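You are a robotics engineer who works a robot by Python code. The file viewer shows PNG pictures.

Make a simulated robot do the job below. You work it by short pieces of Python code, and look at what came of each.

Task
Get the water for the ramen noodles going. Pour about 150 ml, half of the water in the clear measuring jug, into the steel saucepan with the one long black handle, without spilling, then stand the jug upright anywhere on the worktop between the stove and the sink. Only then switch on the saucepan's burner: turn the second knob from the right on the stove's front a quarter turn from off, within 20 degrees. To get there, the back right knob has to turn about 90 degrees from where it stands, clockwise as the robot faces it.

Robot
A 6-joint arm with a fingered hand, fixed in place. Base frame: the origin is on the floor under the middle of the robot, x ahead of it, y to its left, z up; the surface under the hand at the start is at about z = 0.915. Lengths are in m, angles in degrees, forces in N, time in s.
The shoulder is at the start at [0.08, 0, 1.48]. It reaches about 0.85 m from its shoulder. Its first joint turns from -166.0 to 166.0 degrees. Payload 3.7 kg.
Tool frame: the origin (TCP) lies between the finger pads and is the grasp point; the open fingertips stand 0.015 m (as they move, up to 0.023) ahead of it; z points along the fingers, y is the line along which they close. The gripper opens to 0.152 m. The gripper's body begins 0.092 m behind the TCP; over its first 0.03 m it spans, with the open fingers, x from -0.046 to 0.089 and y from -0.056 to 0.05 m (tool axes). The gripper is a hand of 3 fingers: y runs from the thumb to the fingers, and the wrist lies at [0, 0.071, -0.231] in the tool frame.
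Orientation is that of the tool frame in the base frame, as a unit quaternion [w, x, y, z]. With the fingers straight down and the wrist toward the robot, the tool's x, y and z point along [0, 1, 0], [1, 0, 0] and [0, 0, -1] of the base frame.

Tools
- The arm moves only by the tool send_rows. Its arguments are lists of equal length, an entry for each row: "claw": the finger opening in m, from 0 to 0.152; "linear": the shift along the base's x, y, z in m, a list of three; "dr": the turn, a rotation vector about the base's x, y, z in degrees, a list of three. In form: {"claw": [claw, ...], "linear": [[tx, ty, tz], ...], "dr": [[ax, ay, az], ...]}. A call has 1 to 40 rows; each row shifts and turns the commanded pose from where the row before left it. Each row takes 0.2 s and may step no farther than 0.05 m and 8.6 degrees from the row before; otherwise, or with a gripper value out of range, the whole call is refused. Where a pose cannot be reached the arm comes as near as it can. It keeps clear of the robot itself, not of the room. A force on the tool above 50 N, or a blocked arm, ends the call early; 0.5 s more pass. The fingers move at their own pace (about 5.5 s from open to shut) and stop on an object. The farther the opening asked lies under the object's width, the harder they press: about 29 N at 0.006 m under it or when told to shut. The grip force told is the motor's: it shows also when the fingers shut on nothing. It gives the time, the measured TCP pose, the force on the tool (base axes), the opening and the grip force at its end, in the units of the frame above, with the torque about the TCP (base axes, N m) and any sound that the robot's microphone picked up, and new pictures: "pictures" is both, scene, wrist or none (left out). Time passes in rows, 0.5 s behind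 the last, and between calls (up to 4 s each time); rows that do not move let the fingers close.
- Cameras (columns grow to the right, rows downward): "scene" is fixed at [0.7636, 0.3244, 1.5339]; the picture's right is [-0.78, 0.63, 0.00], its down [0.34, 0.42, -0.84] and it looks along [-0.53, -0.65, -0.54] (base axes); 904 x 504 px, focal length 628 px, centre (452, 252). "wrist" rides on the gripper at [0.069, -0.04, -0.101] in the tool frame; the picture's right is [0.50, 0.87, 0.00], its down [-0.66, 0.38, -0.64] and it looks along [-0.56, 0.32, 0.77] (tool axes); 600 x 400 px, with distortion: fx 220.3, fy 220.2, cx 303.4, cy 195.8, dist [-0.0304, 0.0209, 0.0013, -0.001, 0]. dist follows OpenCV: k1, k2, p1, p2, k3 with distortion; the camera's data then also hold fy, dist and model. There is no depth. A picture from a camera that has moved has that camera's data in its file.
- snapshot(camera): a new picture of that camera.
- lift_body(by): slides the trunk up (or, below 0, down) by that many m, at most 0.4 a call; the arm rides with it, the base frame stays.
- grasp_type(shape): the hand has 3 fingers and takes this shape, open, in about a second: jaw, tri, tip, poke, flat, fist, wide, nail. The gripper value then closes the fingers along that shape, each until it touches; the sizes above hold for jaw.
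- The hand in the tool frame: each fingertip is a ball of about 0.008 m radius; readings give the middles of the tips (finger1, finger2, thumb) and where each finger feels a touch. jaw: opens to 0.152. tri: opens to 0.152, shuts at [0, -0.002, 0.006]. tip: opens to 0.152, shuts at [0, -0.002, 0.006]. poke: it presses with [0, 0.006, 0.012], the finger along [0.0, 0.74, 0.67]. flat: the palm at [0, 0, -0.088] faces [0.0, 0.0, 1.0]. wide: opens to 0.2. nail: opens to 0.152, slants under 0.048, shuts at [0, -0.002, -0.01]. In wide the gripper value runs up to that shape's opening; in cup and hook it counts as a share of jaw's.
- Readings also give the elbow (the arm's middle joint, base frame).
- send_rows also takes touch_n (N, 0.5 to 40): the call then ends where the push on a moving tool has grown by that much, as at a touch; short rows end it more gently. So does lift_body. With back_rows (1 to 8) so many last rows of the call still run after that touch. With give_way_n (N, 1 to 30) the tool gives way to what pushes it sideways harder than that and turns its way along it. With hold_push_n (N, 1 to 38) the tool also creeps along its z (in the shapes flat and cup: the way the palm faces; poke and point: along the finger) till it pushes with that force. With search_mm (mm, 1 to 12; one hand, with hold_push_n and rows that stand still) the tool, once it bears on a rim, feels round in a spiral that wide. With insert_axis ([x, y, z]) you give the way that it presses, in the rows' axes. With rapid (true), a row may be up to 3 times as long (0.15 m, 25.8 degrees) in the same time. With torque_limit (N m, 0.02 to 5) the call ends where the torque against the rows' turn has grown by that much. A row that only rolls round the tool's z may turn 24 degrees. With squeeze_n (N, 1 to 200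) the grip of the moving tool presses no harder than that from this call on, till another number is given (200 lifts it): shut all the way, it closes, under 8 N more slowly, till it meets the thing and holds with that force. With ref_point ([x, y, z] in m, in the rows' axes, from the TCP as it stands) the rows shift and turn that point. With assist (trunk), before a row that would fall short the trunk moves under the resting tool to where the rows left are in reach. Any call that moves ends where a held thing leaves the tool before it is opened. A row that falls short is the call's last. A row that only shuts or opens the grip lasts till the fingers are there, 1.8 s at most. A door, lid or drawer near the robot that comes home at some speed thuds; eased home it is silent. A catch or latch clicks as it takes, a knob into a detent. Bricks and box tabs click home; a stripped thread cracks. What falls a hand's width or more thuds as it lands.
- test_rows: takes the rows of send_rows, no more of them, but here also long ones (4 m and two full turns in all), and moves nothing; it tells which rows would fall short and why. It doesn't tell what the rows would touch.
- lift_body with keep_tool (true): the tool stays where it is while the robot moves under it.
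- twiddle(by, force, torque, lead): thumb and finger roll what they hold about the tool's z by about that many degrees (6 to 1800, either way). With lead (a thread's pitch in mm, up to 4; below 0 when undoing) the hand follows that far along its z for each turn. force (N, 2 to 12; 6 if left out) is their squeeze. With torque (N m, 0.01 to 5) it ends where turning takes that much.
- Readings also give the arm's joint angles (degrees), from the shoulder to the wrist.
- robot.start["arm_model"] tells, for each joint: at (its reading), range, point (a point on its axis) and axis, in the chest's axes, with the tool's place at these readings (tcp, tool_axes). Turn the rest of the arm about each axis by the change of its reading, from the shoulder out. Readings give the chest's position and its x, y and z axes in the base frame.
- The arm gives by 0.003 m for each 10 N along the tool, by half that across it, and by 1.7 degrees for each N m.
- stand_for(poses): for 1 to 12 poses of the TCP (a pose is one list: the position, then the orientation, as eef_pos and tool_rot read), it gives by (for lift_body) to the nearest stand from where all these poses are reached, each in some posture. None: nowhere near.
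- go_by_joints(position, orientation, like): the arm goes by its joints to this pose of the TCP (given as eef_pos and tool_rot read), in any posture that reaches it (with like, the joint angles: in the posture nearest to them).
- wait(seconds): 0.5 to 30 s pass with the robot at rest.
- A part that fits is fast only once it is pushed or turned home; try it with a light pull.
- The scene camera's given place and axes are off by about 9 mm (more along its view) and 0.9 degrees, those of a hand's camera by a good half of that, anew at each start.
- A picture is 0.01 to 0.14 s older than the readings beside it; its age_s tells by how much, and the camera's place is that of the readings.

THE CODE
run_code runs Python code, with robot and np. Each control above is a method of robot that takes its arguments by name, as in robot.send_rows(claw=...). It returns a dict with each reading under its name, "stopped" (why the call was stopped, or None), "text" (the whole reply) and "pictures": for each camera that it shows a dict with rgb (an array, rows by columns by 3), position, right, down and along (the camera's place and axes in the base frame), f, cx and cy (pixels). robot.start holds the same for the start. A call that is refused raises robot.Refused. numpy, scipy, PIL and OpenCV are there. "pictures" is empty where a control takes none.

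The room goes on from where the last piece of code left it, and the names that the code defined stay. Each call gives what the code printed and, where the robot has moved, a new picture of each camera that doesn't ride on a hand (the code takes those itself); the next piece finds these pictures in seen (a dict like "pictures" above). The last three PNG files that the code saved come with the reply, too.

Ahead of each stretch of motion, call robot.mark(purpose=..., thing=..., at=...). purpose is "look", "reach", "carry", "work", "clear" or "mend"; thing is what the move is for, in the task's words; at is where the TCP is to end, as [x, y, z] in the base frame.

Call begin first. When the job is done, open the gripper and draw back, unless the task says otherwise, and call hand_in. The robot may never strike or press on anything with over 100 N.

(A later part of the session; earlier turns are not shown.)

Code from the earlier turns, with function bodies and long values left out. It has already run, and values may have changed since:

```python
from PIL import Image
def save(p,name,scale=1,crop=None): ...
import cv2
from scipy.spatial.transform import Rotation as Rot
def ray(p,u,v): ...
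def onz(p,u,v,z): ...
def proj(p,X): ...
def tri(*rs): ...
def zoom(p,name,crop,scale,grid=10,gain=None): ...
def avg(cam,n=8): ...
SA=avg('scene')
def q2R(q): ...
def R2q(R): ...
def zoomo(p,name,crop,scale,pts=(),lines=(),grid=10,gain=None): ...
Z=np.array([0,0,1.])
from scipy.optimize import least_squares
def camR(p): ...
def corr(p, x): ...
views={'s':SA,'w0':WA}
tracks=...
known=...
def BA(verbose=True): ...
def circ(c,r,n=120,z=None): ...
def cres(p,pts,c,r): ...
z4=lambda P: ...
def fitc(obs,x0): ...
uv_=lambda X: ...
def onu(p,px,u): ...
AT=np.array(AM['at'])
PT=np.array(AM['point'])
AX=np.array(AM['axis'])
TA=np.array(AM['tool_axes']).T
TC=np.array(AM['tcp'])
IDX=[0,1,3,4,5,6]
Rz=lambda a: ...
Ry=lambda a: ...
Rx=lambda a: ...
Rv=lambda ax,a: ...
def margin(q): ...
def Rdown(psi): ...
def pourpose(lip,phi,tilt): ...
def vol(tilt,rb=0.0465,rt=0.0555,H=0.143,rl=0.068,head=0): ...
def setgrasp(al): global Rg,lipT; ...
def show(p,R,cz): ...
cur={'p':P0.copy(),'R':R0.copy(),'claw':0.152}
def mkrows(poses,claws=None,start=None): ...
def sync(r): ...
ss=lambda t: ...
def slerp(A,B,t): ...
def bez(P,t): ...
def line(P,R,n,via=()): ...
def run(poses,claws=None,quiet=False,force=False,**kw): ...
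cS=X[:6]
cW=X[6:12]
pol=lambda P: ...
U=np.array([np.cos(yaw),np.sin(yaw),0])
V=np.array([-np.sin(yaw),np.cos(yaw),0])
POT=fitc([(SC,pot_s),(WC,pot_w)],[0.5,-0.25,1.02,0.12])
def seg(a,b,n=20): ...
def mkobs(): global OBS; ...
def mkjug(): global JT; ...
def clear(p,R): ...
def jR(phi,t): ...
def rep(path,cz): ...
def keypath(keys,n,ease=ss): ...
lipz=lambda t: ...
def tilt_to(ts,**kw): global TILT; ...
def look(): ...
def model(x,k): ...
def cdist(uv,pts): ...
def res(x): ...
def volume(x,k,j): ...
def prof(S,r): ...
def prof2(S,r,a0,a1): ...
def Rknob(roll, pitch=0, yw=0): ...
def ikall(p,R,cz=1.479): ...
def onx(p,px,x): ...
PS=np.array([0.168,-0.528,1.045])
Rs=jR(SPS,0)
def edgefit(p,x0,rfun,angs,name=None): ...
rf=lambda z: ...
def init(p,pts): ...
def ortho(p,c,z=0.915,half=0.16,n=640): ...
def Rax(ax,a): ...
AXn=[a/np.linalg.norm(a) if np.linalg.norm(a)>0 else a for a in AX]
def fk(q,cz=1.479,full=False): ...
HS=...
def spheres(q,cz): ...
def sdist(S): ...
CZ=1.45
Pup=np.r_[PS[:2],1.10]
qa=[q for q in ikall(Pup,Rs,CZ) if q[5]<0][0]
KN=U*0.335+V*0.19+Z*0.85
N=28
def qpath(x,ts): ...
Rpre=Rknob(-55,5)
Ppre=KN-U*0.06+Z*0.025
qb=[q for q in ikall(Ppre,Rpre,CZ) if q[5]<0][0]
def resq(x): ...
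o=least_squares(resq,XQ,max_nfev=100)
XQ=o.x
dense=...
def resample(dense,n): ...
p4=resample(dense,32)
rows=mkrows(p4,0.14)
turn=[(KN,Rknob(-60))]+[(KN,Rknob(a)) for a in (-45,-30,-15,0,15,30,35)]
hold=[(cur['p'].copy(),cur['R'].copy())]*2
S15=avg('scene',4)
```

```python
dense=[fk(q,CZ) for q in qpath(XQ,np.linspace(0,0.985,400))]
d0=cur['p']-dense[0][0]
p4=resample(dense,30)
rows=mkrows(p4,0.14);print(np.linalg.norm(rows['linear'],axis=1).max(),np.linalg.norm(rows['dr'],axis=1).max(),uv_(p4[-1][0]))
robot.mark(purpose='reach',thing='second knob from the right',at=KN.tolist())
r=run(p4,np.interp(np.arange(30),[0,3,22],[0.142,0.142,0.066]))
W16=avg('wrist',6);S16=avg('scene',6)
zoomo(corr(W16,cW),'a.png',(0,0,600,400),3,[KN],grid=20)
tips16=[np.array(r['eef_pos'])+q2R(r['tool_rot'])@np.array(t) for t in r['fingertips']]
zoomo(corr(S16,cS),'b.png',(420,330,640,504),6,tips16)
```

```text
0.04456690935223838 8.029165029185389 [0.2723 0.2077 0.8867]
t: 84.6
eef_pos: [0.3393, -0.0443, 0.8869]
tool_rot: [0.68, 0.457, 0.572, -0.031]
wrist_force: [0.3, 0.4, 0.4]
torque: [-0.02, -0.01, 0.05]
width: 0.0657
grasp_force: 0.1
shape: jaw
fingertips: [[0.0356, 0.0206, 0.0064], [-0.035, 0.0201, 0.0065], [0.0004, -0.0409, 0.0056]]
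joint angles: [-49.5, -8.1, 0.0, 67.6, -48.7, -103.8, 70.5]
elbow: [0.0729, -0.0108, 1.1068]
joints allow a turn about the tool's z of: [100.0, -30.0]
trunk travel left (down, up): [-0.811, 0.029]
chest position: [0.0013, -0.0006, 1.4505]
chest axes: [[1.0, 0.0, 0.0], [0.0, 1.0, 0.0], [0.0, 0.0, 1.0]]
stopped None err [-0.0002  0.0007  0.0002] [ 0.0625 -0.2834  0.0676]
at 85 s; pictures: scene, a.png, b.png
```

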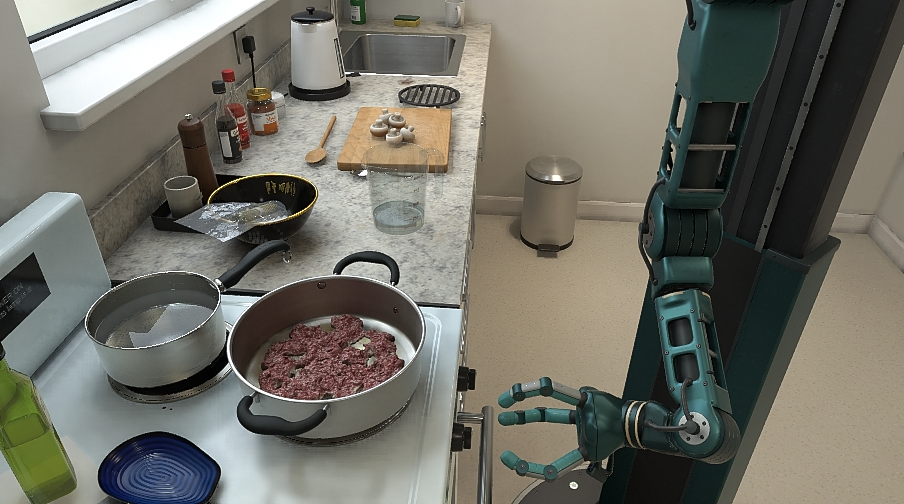

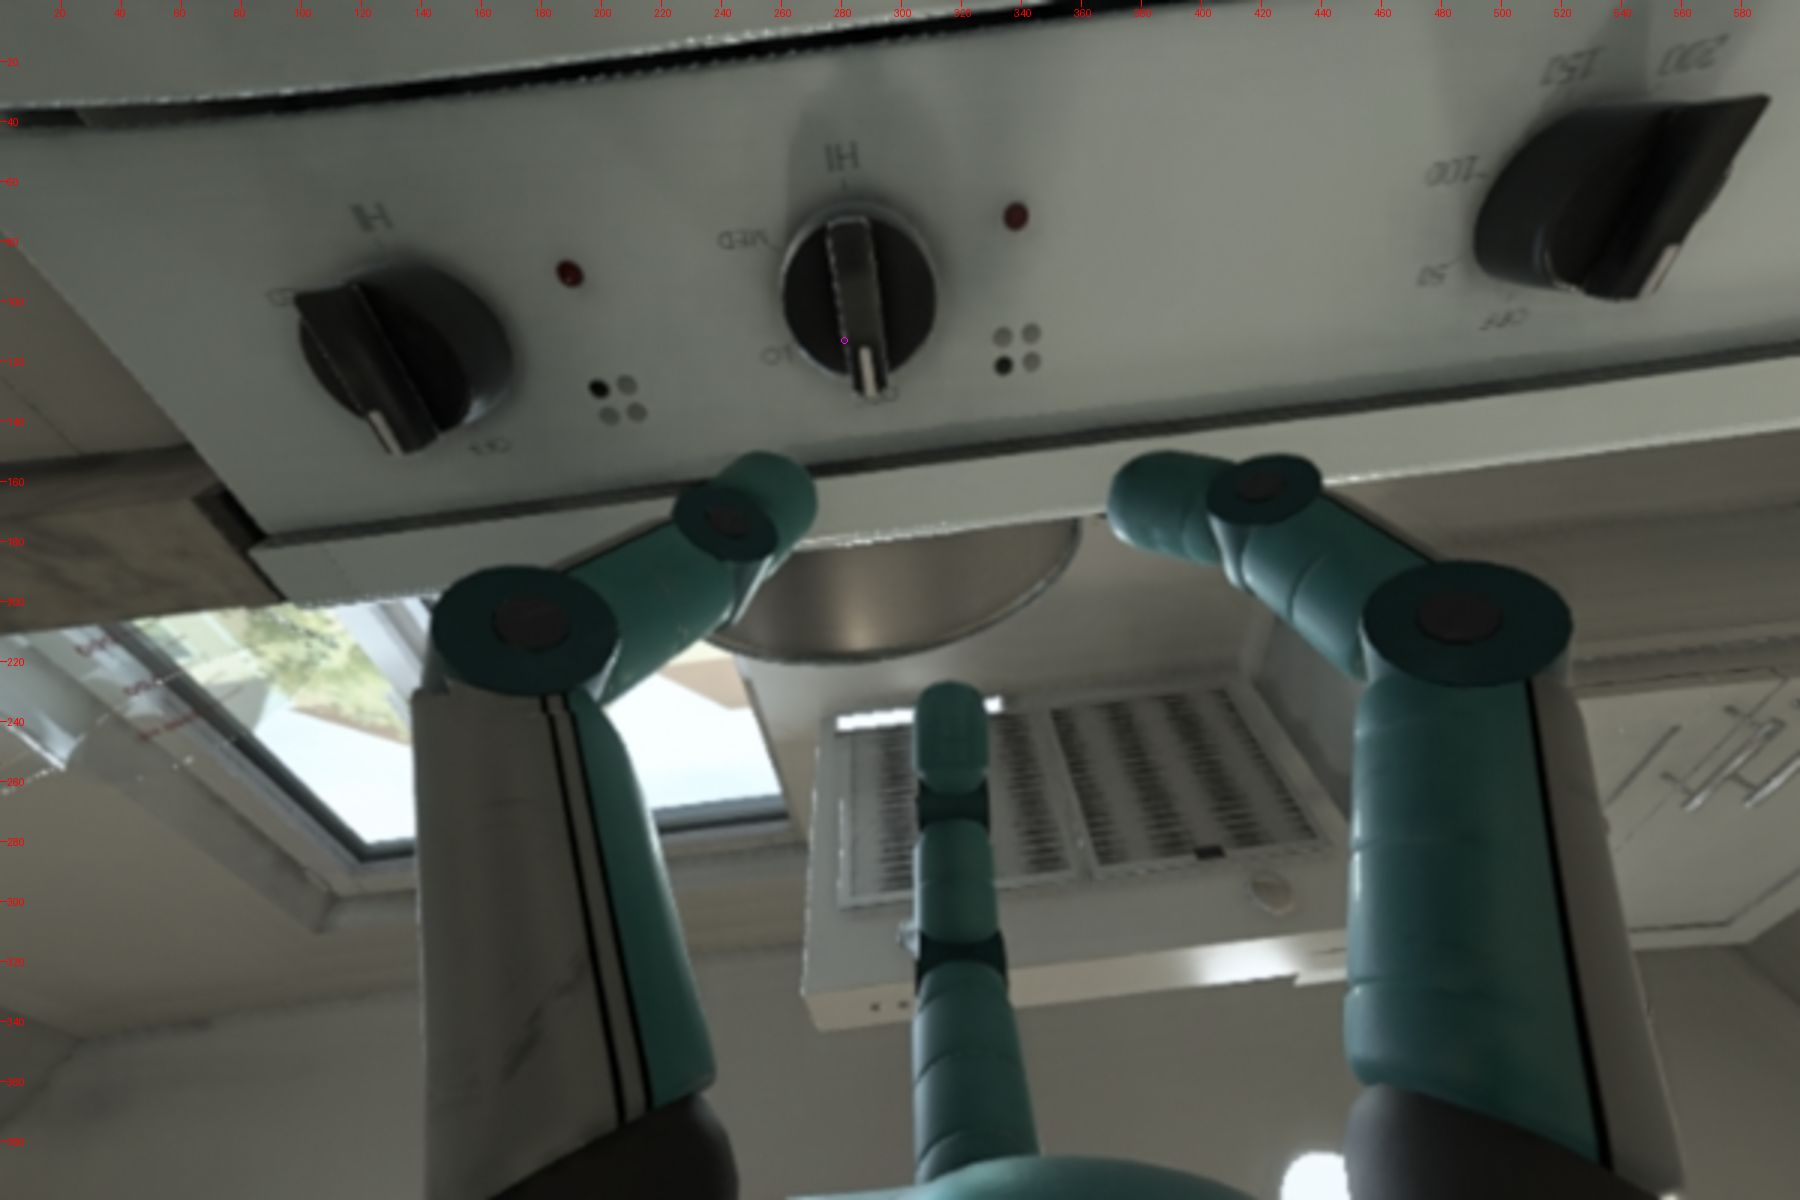

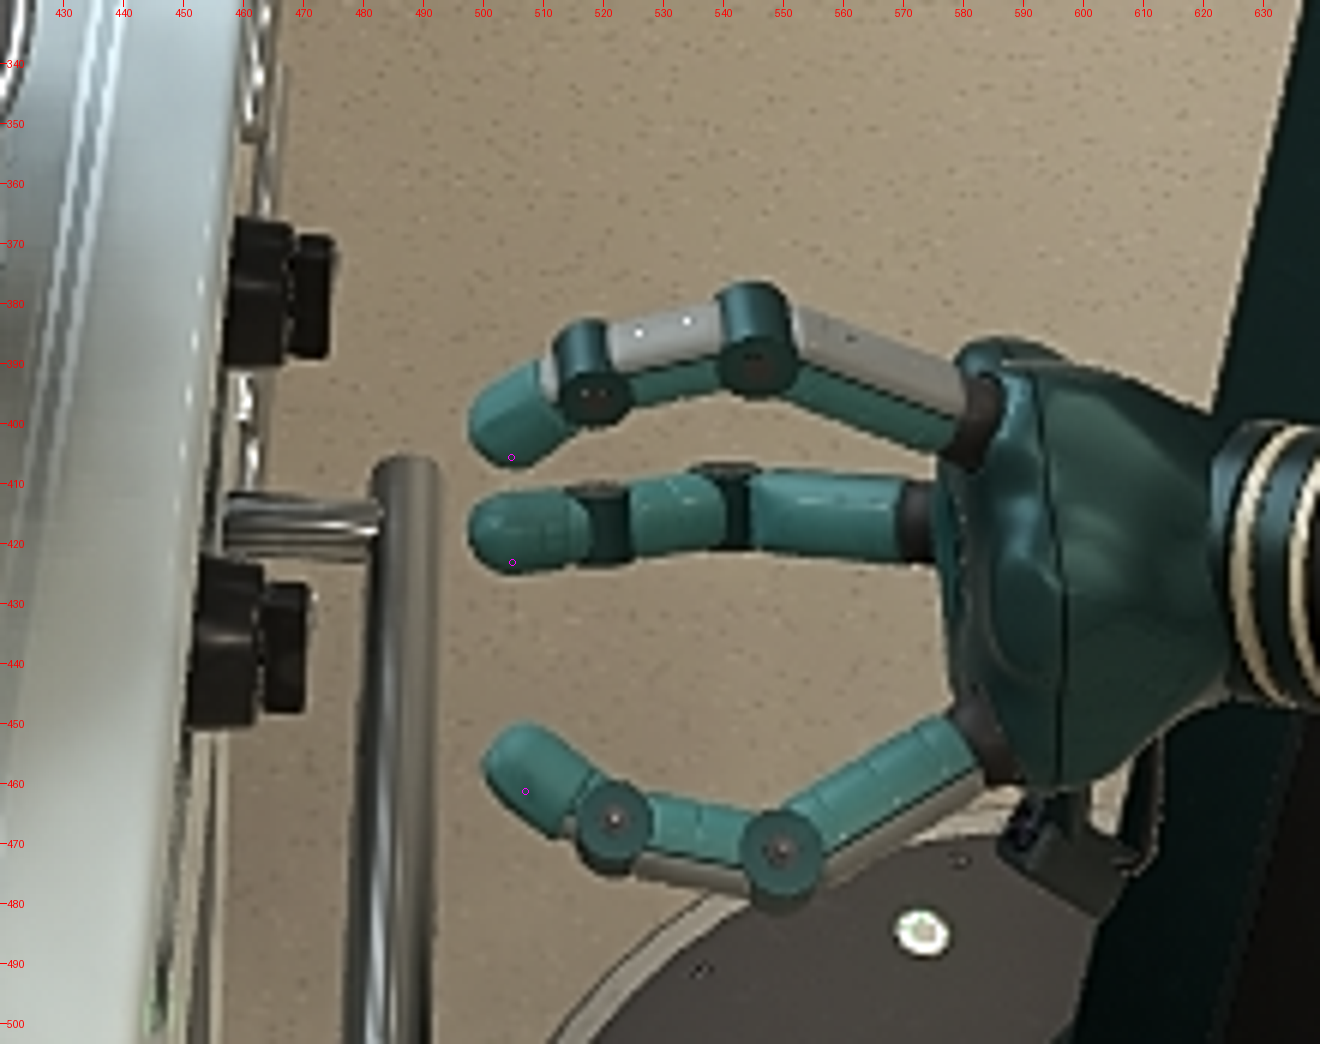

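```python
views['w16']=W16
known+=[('s',tips16[0],(506.5,456.3),0.7),('s',tips16[1],(504,401),0.7),('s',tips16[2],(504,418.3),0.7),('w16',tips16[0],(386,166),2),('w16',tips16[1],(316.5,238.5),2),('w16',tips16[2],(255,165),2)]
tracks+=[{'s':(471.5,429),'w16':(289.5,130)},{'s':(475,372),'w16':(132,150)}]
X=BA();cS=X[:6];cW=X[6:12]
SC=corr(SA,cS);W16C=corr(W16,cW)
zoom(W16,'a.png',(235,40,355,150),9,gain=(0,150))
zoom(SA,'b.png',(440,400,500,465),14,gain=(0,150))
```

```text
lines [ 0.5  0.3 -0.   0.   0.3 -0.1 -0.1 -0.1 -0.2 -0.9 -0.1 -0.6 -0.5  0.1
  0.7 -0.6  0.1  2.7  0.5  0.4 -0.1  0.5 -1.1  1.  -0.4 -0.8  2.1]
known s [-0.0128 -0.4363]
known s [ 0.2629 -0.1008]
known s [-0.2456  0.0748]
known w0 [ 0.8988 -3.0767]
known w0 [ 0.1229 -0.5325]
known w0 [-2.3553 -2.7085]
known s [-0.0923 -0.1365]
known s [-0.1389  0.2749]
known s [0.0024 0.5013]
known w16 [-1.5759  0.3094]
known w16 [-0.0953 -1.4543]
known w16 [1.0576 2.5341]
0 [ 0.4132 -0.8599  1.0956] [('s', [-0.0, -0.1]), ('w0', [0.0, -0.1])]
1 [ 0.5287 -0.6881  0.9825] [('s', [0.2, 0.3]), ('w0', [0.4, -0.1]), ('w2', [-0.4, 0.5])]
2 [ 0.5005 -0.5384  1.0014] [('s', [-0.1, -0.1]), ('w0', [-0.0, -0.1])]
3 [-0.0354 -1.089   0.9203] [('s', [0.3, -0.2]), ('w0', [0.2, 0.2])]
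4 [-0.0326 -0.8173  0.9705] [('s', [-0.7, 0.0]), ('w0', [-0.2, -0.3])]
5 [-0.0345 -0.8778  0.9739] [('s', [-0.5, -0.1]), ('w0', [-0.1, -0.3])]
6 [-0.094  -0.8788  0.9775] [('s', [0.5, -0.1]), ('w0', [0.1, 0.2])]
7 [-0.0954 -0.9393  0.9701] [('s', [-0.4, -0.0]), ('w0', [-0.1, -0.2])]
8 [-0.0805 -0.8077  0.9663] [('s', [0.2, -0.1]), ('w0', [0.0, 0.1])]
9 [-0.1078 -1.0725  0.9341] [('s', [0.3, 0.2]), ('w0', [0.1, 0.3])]
10 [ 0.4708 -0.8028  0.9931] [('s', [0.0, 0.3]), ('w0', [-0.1, -0.3]), ('w2', [-0.0, 0.5])]
11 [ 0.3657 -0.0892  0.8592] [('s', [0.1, -0.2]), ('w16', [0.1, -0.1])]
12 [ 0.2857 -0.1696  0.8583] [('s', [0.2, -0.2]), ('w16', [0.0, -0.1])]
scene [-0.0034  0.011  -0.0213] [-0.1148  1.7472  0.1978] wrist [-0.0083 -0.0085 -0.0022] [-0.4191  0.036   0.4455] yaw -45.08782840307281
sd [0.0015 0.0012 0.0015 0.0011 0.0016 0.001  0.0009 0.0009 0.0013 0.0034
 0.0043 0.003  0.0024]
at 85 s; pictures: a.png, b.png
```

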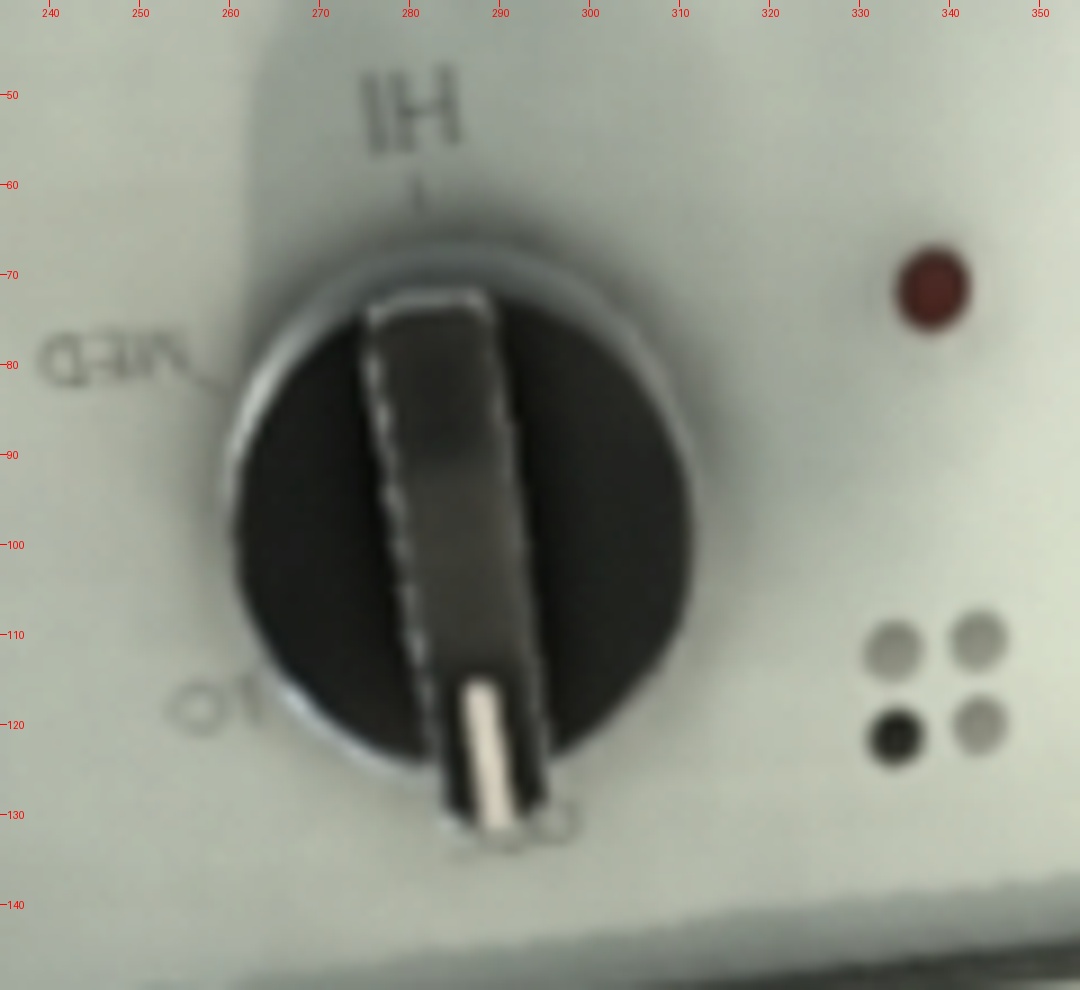

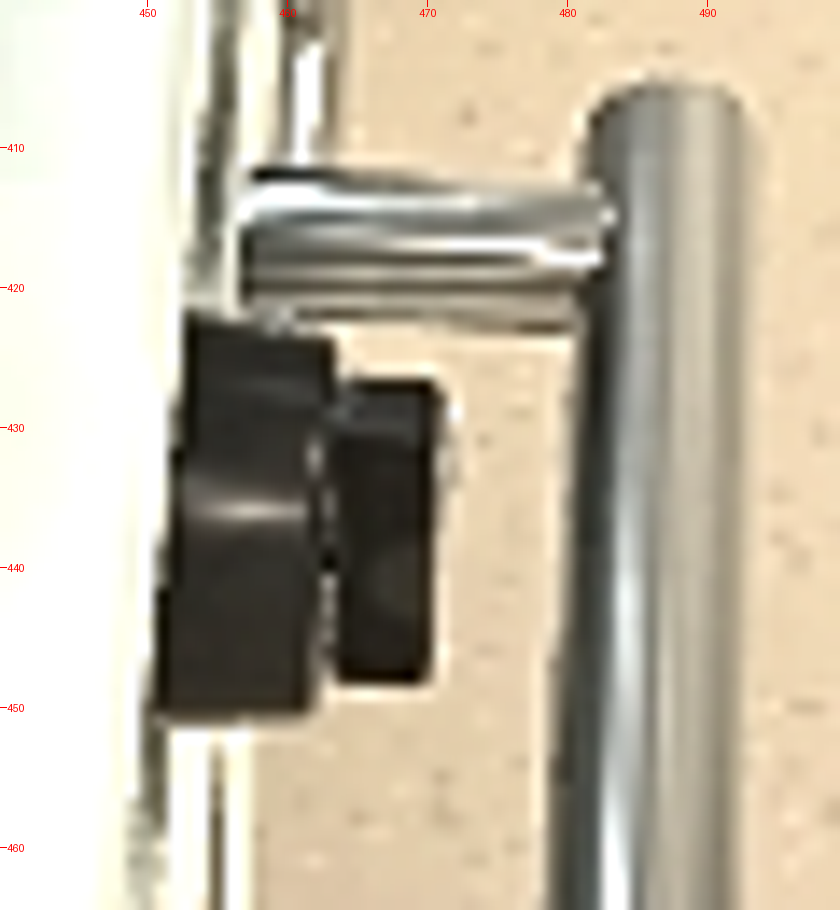

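```python
yaw=np.radians(-45.0);U=np.array([np.cos(yaw),np.sin(yaw),0]);V=np.array([-np.sin(yaw),np.cos(yaw),0])
t=tri(ray(SC,462.5,437),ray(W16C,285.7,99));print('disc face',uv_(t[0]),t[1])
uf=uv_(t[0])[0]
face=[(260.2,99),(311.5,99),(263,87),(270,77.5),(296,73.8),(305,81.5),(309,110),(302,119.8),(270,119),(263.5,111)]
Pf=np.array([uv_(onu(W16C,px,uf)) for px in face])
o=least_squares(lambda x:np.hypot(Pf[:,1]-x[0],Pf[:,2]-x[1])-x[2],[.19,.84,.02]);print(o.x,np.round(o.fun*1000,1));kv,kz,kr=o.x
for px in [(451.7,436),(462.5,437),(470.7,437.5)]: print(px,uv_(onz(SC,*px,kz)))
for px in [(275,74),(289,72),(284,131),(295.5,130)]: print('bar',uv_(onu(W16C,px,0.323)))
for px in [(281,61),(258,82),(262.5,116),(338,71.5),(300,152),(300,11)]: print('panel',px,uv_(onu(W16C,px,0.352)))
print('handle',[uv_(onz(SC,486,430,z)) for z in (0.70,0.72,0.74)])
KN=U*0.3345+V*kv+Z*kz
for a0 in (-70,-65,-60):
    turn=[(KN-U*0.035,Rknob(a0))]+[(KN,Rknob(a0+a)) for a in np.linspace(0,96,9)]+[(KN-U*0.035,Rknob(a0+96))]
    print(a0,robot.test_rows(**mkrows(turn,0.06))['text'])
    for p,R in turn[:2]+turn[-3:]: print([x[:2] for x in show(p,R,CZ) if x[0][5]<0])
```

```text
disc face [0.3338 0.1956 0.8411] [np.float64(0.00010630806913440632), np.float64(0.00010630806913429002)]
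[0.1958 0.8419 0.0178] [ 0.2  0.1 -0.2 -0.2  0.3 -0.  -0.2 -0.   0.   0.1]
(451.7, 436) [0.349  0.1957 0.8419]
(462.5, 437) [0.3338 0.1961 0.8419]
(470.7, 437.5) [0.3223 0.196  0.8419]
bar [0.323  0.1918 0.8236]
bar [0.323  0.2005 0.8235]
bar [0.323  0.1915 0.8599]
bar [0.323  0.1997 0.8602]
panel (281, 61) [0.352  0.1957 0.8191]
panel (258, 82) [0.352  0.1765 0.8305]
panel (262.5, 116) [0.352  0.1744 0.8553]
panel (338, 71.5) [0.352  0.2363 0.8306]
panel (300, 152) [0.352  0.2007 0.8909]
panel (300, 11) [0.352  0.2125 0.7932]
handle [array([0.2994, 0.0553, 0.7   ]), array([0.2997, 0.073 , 0.72  ]), array([0.3   , 0.0906, 0.74  ])]
-70 would fall short: row 1, 2, 3 (row 1: the arm is stretched; short by 0.008 m and 2.0 degrees; another posture of the arm reaches the last pose; with assist the robot looks for a place from which the rows are in reach)
fingertips at the last pose, as now bent (base frame): [[0.371, -0.061, 0.876], [0.326, -0.106, 0.844], [0.367, -0.065, 0.805]]
[]
[]
[([-24, -13, 0, 62, -74, -43, 131], 41)]
[([-21, -14, 0, 61, -87, -36, 150], 22)]
[([-39, -15, 0, 62, -77, -49, 153], 19)]
-65 would fall short: row 1, 2 (row 1: the arm is stretched; short by 0.004 m and 1.0 degrees; another posture of the arm reaches the last pose; with assist the robot looks for a place from which the rows are in reach)
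fingertips at the last pose, as now bent (base frame): [[0.368, -0.064, 0.878], [0.326, -0.106, 0.841], [0.369, -0.063, 0.807]]
[]
[]
[([-23, -14, 0, 62, -78, -40, 138], 34)]
[([-20, -14, 0, 60, -94, -34, 159], 13)]
[([-38, -16, 0, 61, -82, -47, 161], 11)]
-60 every row is in reach
fingertips at the last pose, as now bent (base frame): [[0.366, -0.066, 0.88], [0.326, -0.106, 0.837], [0.371, -0.061, 0.809]]
[([-42, 12, 0, 18, -53, -88, 89], 16)]
[]
[([-22, -14, 0, 61, -84, -37, 146], 26)]
[([-19, -14, 0, 59, -103, -33, 170], 2)]
[([-38, -16, 0, 60, -88, -46, 169], 3)]
at 85 s; pictures: scene
```

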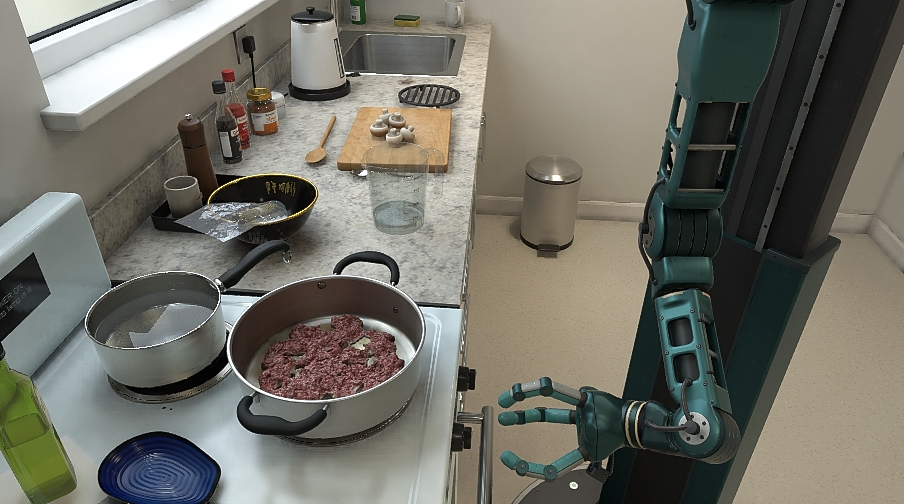

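```python
KN=U*0.3325+V*0.1959+Z*0.8417
for dz in (0.015,0.025,0.035,0.045):
    for a0 in (-80,-72,-65):
        K=KN+Z*dz
        turn=[(K-U*0.03,Rknob(a0))]+[(K,Rknob(a0+a)) for a in np.linspace(0,96,9)]+[(K-U*0.04,Rknob(a0+96))]
        txt=robot.test_rows(**mkrows(turn,0.06))['text'].split('\n')[0]
        qs=[[q for q in ikall(p,R,CZ) if q[5]<0] for p,R in (turn[0],turn[1],turn[-2],turn[-1])]
        print(dz,a0,txt[:120],[np.round(q[0]).astype(int).tolist() if q else None for q in qs[1:3]],fk(qs[2][0],CZ-dz,True)[2][2])
```

```text
0.015 -80 would fall short: row 1, 2, 3 (row 1: the arm is stretched; short by 0.006 m and 3.0 degrees; another posture of the arm [None, [-24, -16, 0, 68, -71, -44, 128]] [ 0.0273 -0.0242  1.0971]
0.015 -72 every row is in reach [None, [-23, -16, 0, 68, -79, -39, 140]] [ 0.0226 -0.0244  1.0979]
0.015 -65 every row is in reach [[-33, 7, 0, 31, -61, -92, 76], [-21, -17, 0, 67, -87, -35, 152]] [ 0.0199 -0.0237  1.0984]
0.025 -80 would fall short: row 2 (row 2: the arm is stretched; short by 0.01 m and 0.0 degrees; another posture of the arm reache [None, [-24, -17, 0, 72, -69, -45, 125]] [ 0.0198 -0.0276  1.0887]
0.025 -72 every row is in reach [[-33, 7, 0, 32, -62, -97, 70], [-23, -18, 0, 72, -75, -39, 136]] [ 0.0149 -0.0277  1.0896]
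0.025 -65 every row is in reach [[-33, 3, 0, 40, -61, -95, 71], [-21, -18, 0, 71, -84, -35, 148]] [ 0.0118 -0.0269  1.0902]
0.035 -80 every row is in reach [[-33, 7, 0, 31, -64, -101, 64], [-24, -18, 0, 76, -66, -46, 121]] [ 0.0131 -0.0306  1.0802]
0.035 -72 every row is in reach [[-33, 3, 0, 41, -63, -99, 65], [-23, -19, 0, 75, -73, -40, 132]] [ 0.0078 -0.0306  1.0813]
0.035 -65 every row is in reach [[-33, 1, 0, 47, -62, -97, 67], [-21, -20, 0, 74, -80, -35, 143]] [ 0.0044 -0.0297  1.082 ]
0.045 -80 every row is in reach [[-33, 4, 0, 40, -65, -104, 58], [-24, -20, 0, 79, -64, -47, 118]] [ 0.0069 -0.0335  1.0718]
0.045 -72 every row is in reach [[-33, 1, 0, 47, -64, -101, 61], [-23, -20, 0, 79, -70, -41, 128]] [ 0.0014 -0.0333  1.0731]
0.045 -65 every row is in reach [[-33, -2, 0, 53, -62, -98, 64], [-21, -21, 0, 78, -77, -36, 139]] [-0.0023 -0.0324  1.0739]
at 85 s; pictures: scene
```

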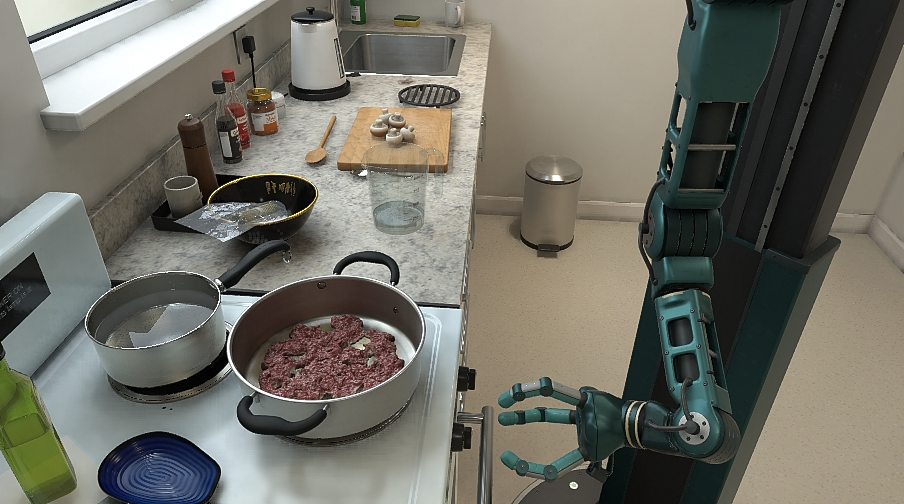

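```python
A0=-70
robot.mark(purpose='reach',thing='second knob from the right',at=KN.tolist())
r=robot.lift_body(by=-0.025);print(r['eef_pos'],r['chest position'],r['stopped']);cur['p']=cur['p']-Z*0.025;CZ=1.425
path=line(KN-U*0.003,Rknob(A0),10,via=[KN-U*0.045,KN-U*0.02])
turn=[(KN,Rknob(A0+a)) for a in np.linspace(0,96,9)]+[(KN-U*0.04,Rknob(A0+96))]
print(robot.test_rows(**mkrows(path+turn,0.06))['text'])
r=run(path,0.058)
W17=avg('wrist',6);S17=avg('scene',6)
tips17=[np.array(r['eef_pos'])+q2R(r['tool_rot'])@np.array(t) for t in r['fingertips']];print([uv_(t) for t in tips17])
kc=lambda u,r_:[U*u+V*(0.1959+r_*np.cos(a))+Z*(0.8417+r_*np.sin(a)) for a in np.linspace(0,2*np.pi,40)]
zoomo(corr(W17,cW),'a.png',(200,70,440,280),5,tips17,[kc(0.3338,0.0178)],gain=(0,180))
zoomo(corr(S17,cS),'b.png',(425,385,545,490),9,tips17,[kc(0.3338,0.019)])
```

```text
[0.3386, -0.0445, 0.8608] [0.0003, -0.001, 1.4253] None
every row is in reach
fingertips at the last pose, as now bent (base frame): [[0.366, -0.057, 0.876], [0.321, -0.101, 0.844], [0.362, -0.06, 0.805]]
t: 87.8
eef_pos: [0.3711, -0.0931, 0.8414]
tool_rot: [0.692, 0.38, 0.594, -0.152]
wrist_force: [0.0, 0.1, 0.4]
torque: [0.02, 0.01, 0.01]
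width: 0.0565
grasp_force: 0.1
shape: jaw
fingertips: [[0.032, 0.0182, 0.0065], [-0.0321, 0.0187, 0.0065], [-0.0003, -0.0373, 0.006]]
joint angles: [-33.4, 5.8, 0.0, 33.8, -61.4, -96.3, 71.0]
elbow: [0.1396, 0.035, 1.0886]
joints allow a turn about the tool's z of: [110.0, 0.0]
trunk travel left (down, up): [-0.786, 0.054]
chest position: [0.0006, -0.0009, 1.4254]
chest axes: [[1.0, 0.0, -0.0001], [0.0, 1.0, -0.0001], [0.0001, 0.0001, 1.0]]
stopped None err [-0.0004  0.0014 -0.0003] [-0.0364 -0.3473  0.0038]
[array([0.3348, 0.2247, 0.8177]), array([0.3346, 0.203 , 0.878 ]), array([0.3343, 0.1615, 0.8288])]
at 88 s; pictures: scene, a.png, b.png
```

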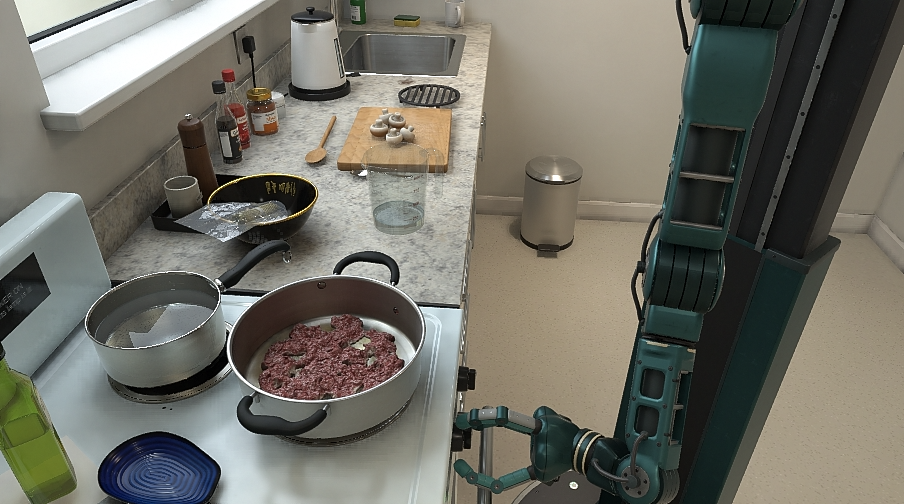

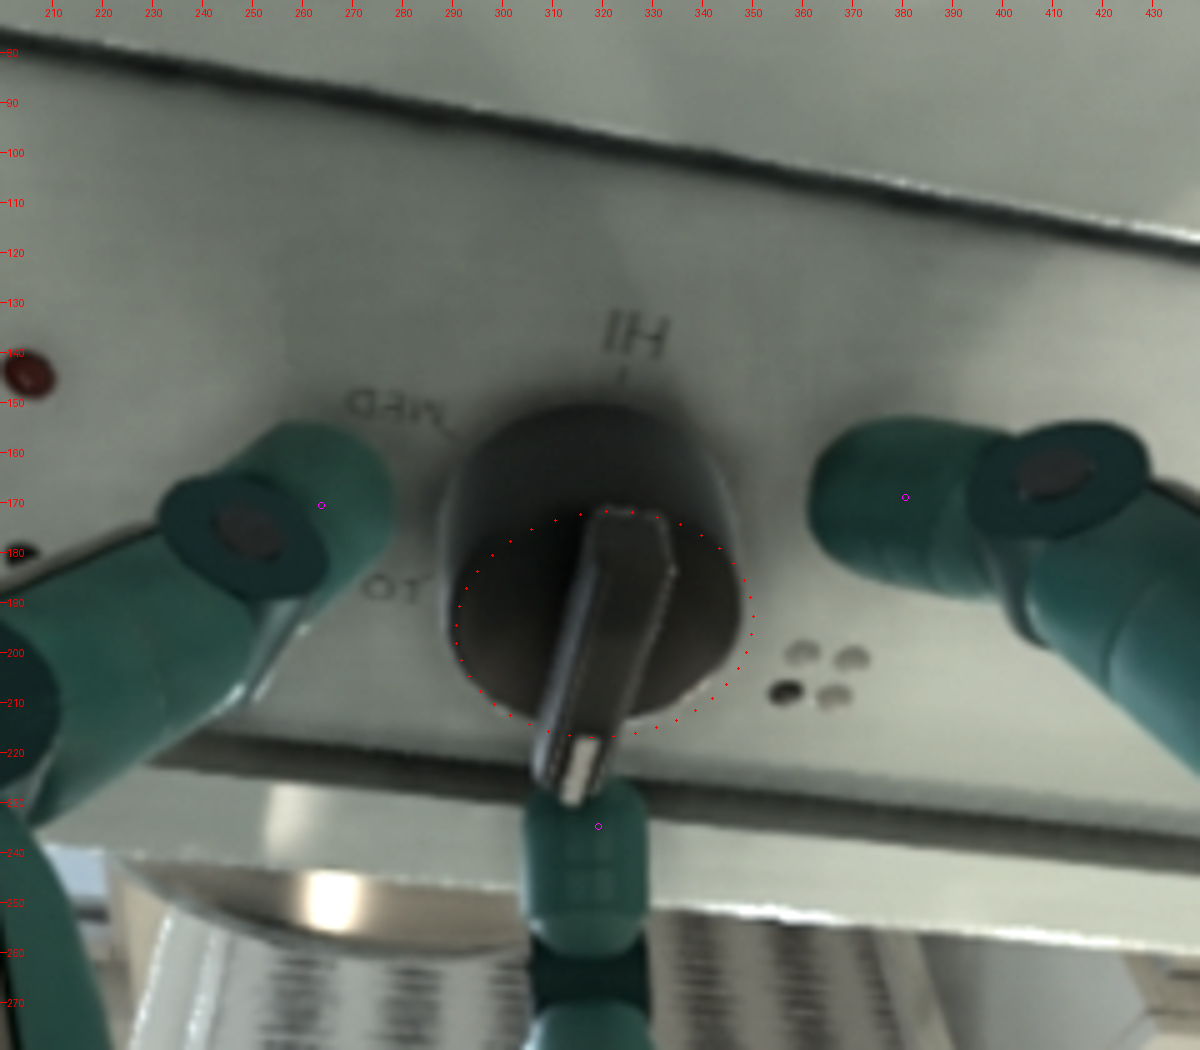

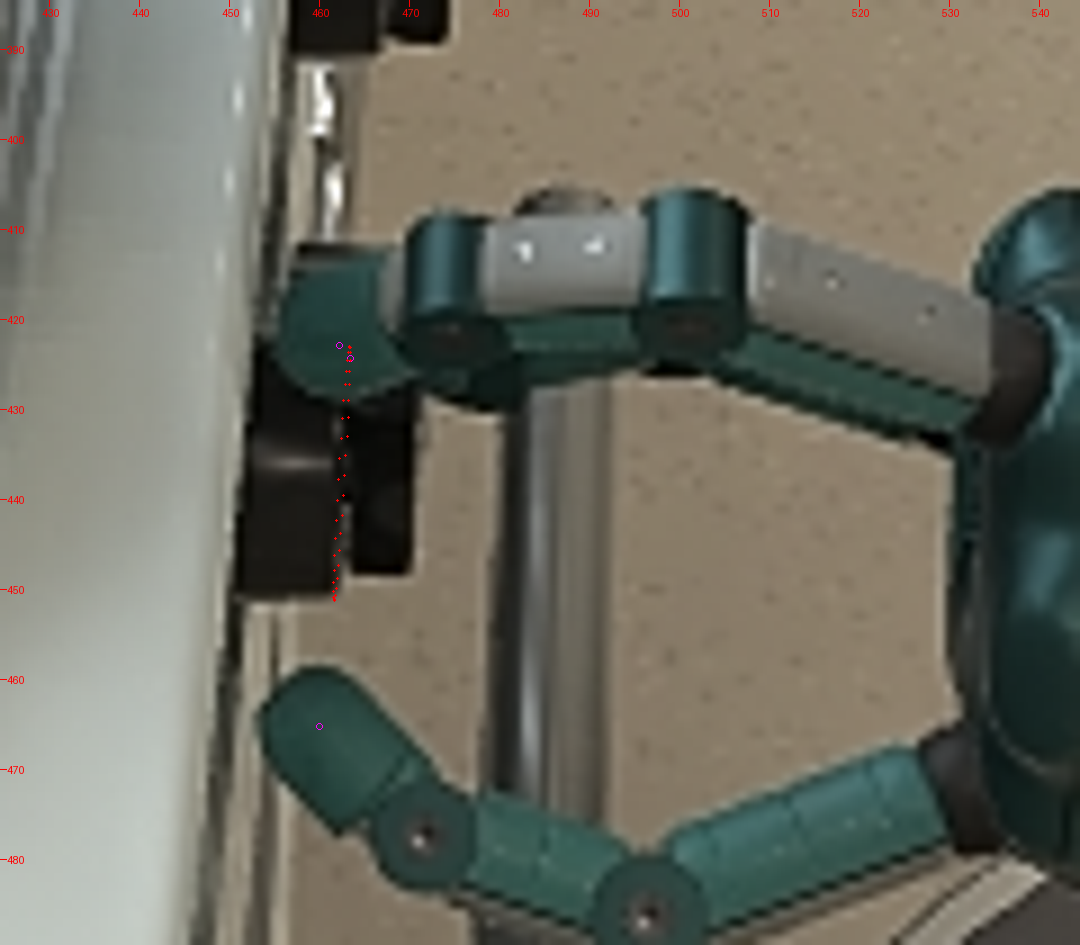

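```python
KN=U*0.3337+V*0.1957+Z*0.8415
r=run(line(KN,Rknob(A0),3),0.048,quiet=True);print(r['wrist_force'],r['width'])
assert not r['stopped'] and np.linalg.norm(r['wrist_force'])<4
r=run([(KN,Rknob(A0))]*3,0.026,squeeze_n=18)
W18=avg('wrist',4);S18=avg('scene',4)
tips18=[np.array(r['eef_pos'])+q2R(r['tool_rot'])@np.array(t) for t in r['fingertips']];print([uv_(t) for t in tips18])
zoom(W18,'a.png',(200,70,440,280),4,gain=(0,180))
zoom(S18,'b.png',(425,385,545,490),8)
```

```text
stopped None err [-0.0004  0.0003  0.0009] [ 0.1038 -0.2173 -0.0386]
[0.0, -0.2, -0.3] 0.0485
t: 90.0
eef_pos: [0.3744, -0.0977, 0.8424]
tool_rot: [0.691, 0.381, 0.595, -0.152]
wrist_force: [0.3, -1.1, 0.3]
mean force: [0.61, -0.93, 0.11]
torque: [0.01, -0.01, 0.0]
width: 0.0375
grasp_force: 12.6
shape: jaw
fingertips: [[0.0208, 0.0112, 0.005], [-0.0193, 0.0124, 0.0043], [0.0006, -0.0249, 0.0051]]
touch: [[0.0166, 0.0088, 0.0063], [-0.0144, 0.0087, 0.0049], [0.0002, -0.0198, 0.0069]]
joint angles: [-32.1, 6.1, 0.0, 33.4, -62.4, -95.5, 70.7]
elbow: [0.1412, 0.038, 1.0876]
joints allow a turn about the tool's z of: [110.0, 0.0]
trunk travel left (down, up): [-0.786, 0.054]
chest position: [0.0006, -0.0012, 1.4254]
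chest axes: [[1.0, -0.0001, -0.0001], [0.0001, 1.0, 0.0001], [0.0001, -0.0001, 1.0]]
stopped None err [ 0.0001 -0.0001  0.0009] [ 0.1038 -0.2173 -0.0386]
[array([0.3389, 0.2134, 0.8268]), array([0.3381, 0.2006, 0.8648]), array([0.3389, 0.1725, 0.8332])]
at 90 s; pictures: scene, a.png, b.png
```

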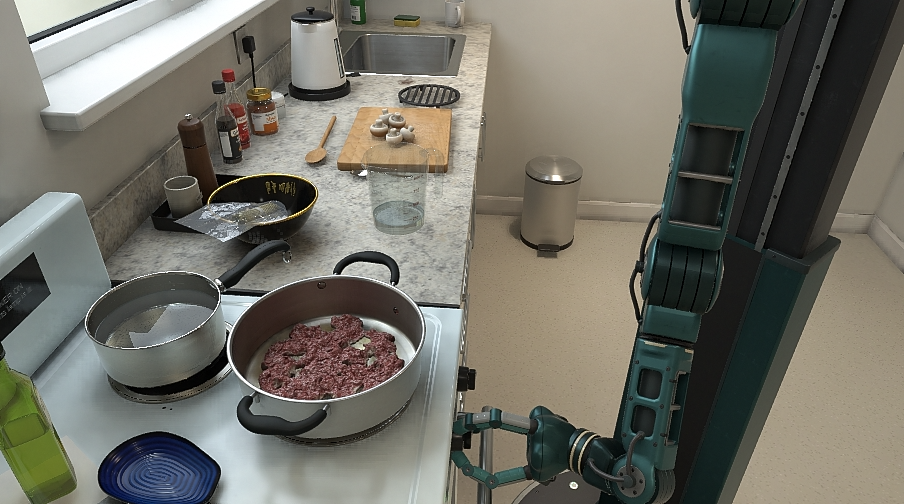

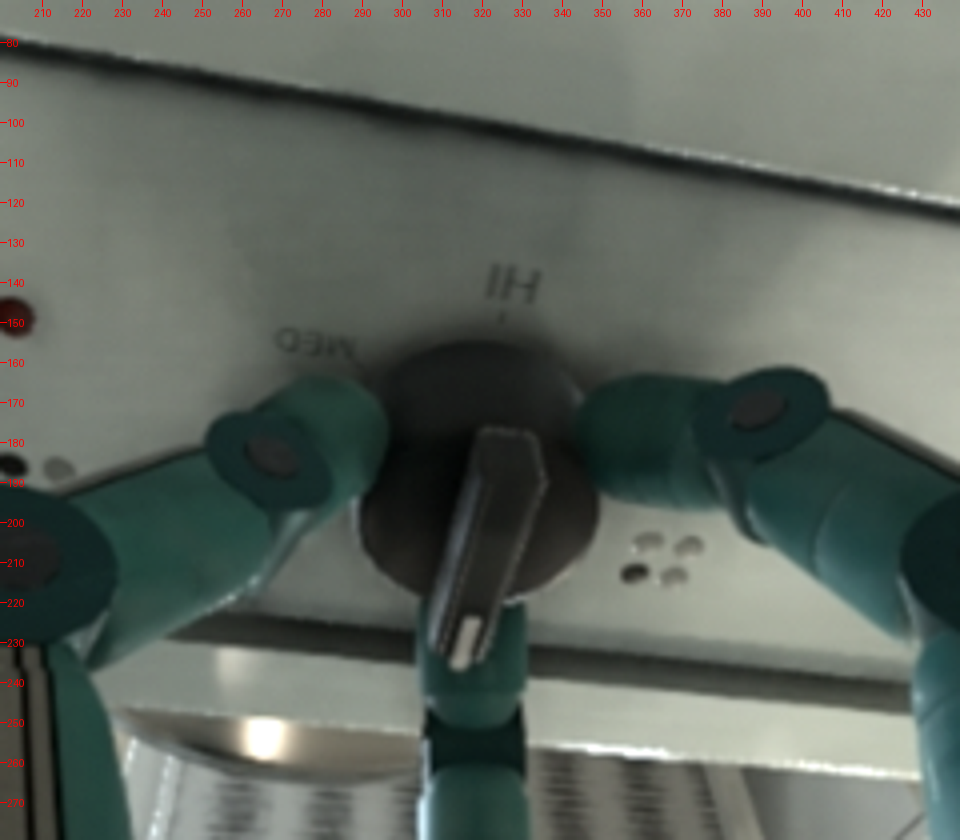

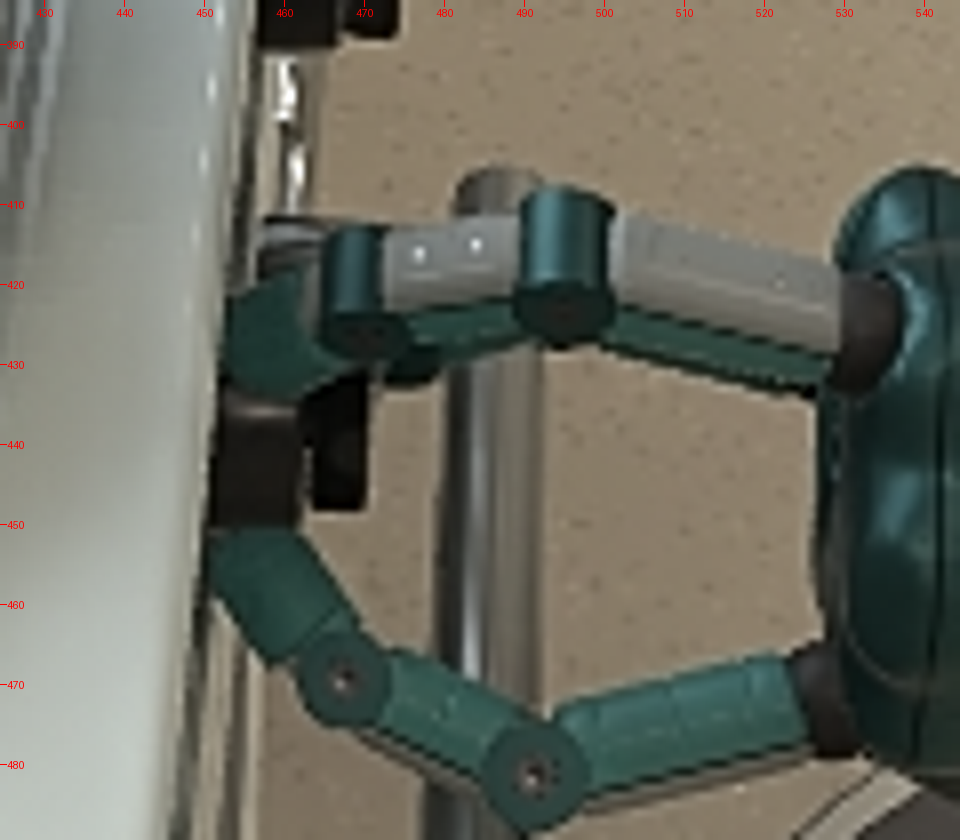

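```python
robot.mark(purpose='work',thing='second knob from the right',at=KN.tolist())
turn=[(KN,Rknob(A0+91*ss((i+1)/18))) for i in range(18)]
r=run(turn,0.026,torque_limit=0.6)
W19=avg('wrist',4);S19=avg('scene',4)
def front(p,name,u,half=0.075,n=750,cv=0.1959,gain=1.5):
    g=np.linspace(-half,half,n);aa,bb=np.meshgrid(g,g)
    P=U*u+V*(cv-aa.ravel()[:,None])+Z*(0.8417-bb.ravel()[:,None])
    uv=proj(p,P).reshape(n,n,2).astype(np.float32)
    Image.fromarray(np.clip(cv2.remap(p['rgb'].astype(np.float32),uv[...,0],uv[...,1],cv2.INTER_CUBIC)*gain,0,255).astype(np.uint8)).save(name)
zoom(W19,'a.png',(0,0,600,400),2,grid=20,gain=(0,200))
front(corr(W19,cW),'b.png',0.3225)
```

```text
t: 94.1
eef_pos: [0.3731, -0.1, 0.8423]
tool_rot: [0.592, 0.693, 0.147, 0.385]
wrist_force: [0.7, -3.7, -0.1]
torque: [-0.02, 0.02, -0.04]
width: 0.0366
grasp_force: 18.6
shape: jaw
fingertips: [[0.0208, 0.0112, 0.005], [-0.02, 0.0111, 0.0051], [0.0006, -0.0249, 0.0051]]
touch: [[0.0171, 0.0091, 0.006], [-0.015, 0.0095, 0.0055], [0.0014, -0.0199, 0.005]]
joint angles: [-22.3, -17.6, 0.0, 71.9, -72.8, -40.2, 130.8]
elbow: [0.0134, -0.0273, 1.0883]
joints allow a turn about the tool's z of: [20.0, -90.0]
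trunk travel left (down, up): [-0.786, 0.054]
chest position: [-0.0002, -0.0008, 1.4259]
chest axes: [[1.0, 0.0, -0.0001], [0.0, 1.0, 0.0007], [0.0001, -0.0007, 1.0]]
stopped None err [-0.0012 -0.0024  0.0008] [0.1717 0.085  0.0135]
at 94 s; pictures: scene, a.png, b.png
```

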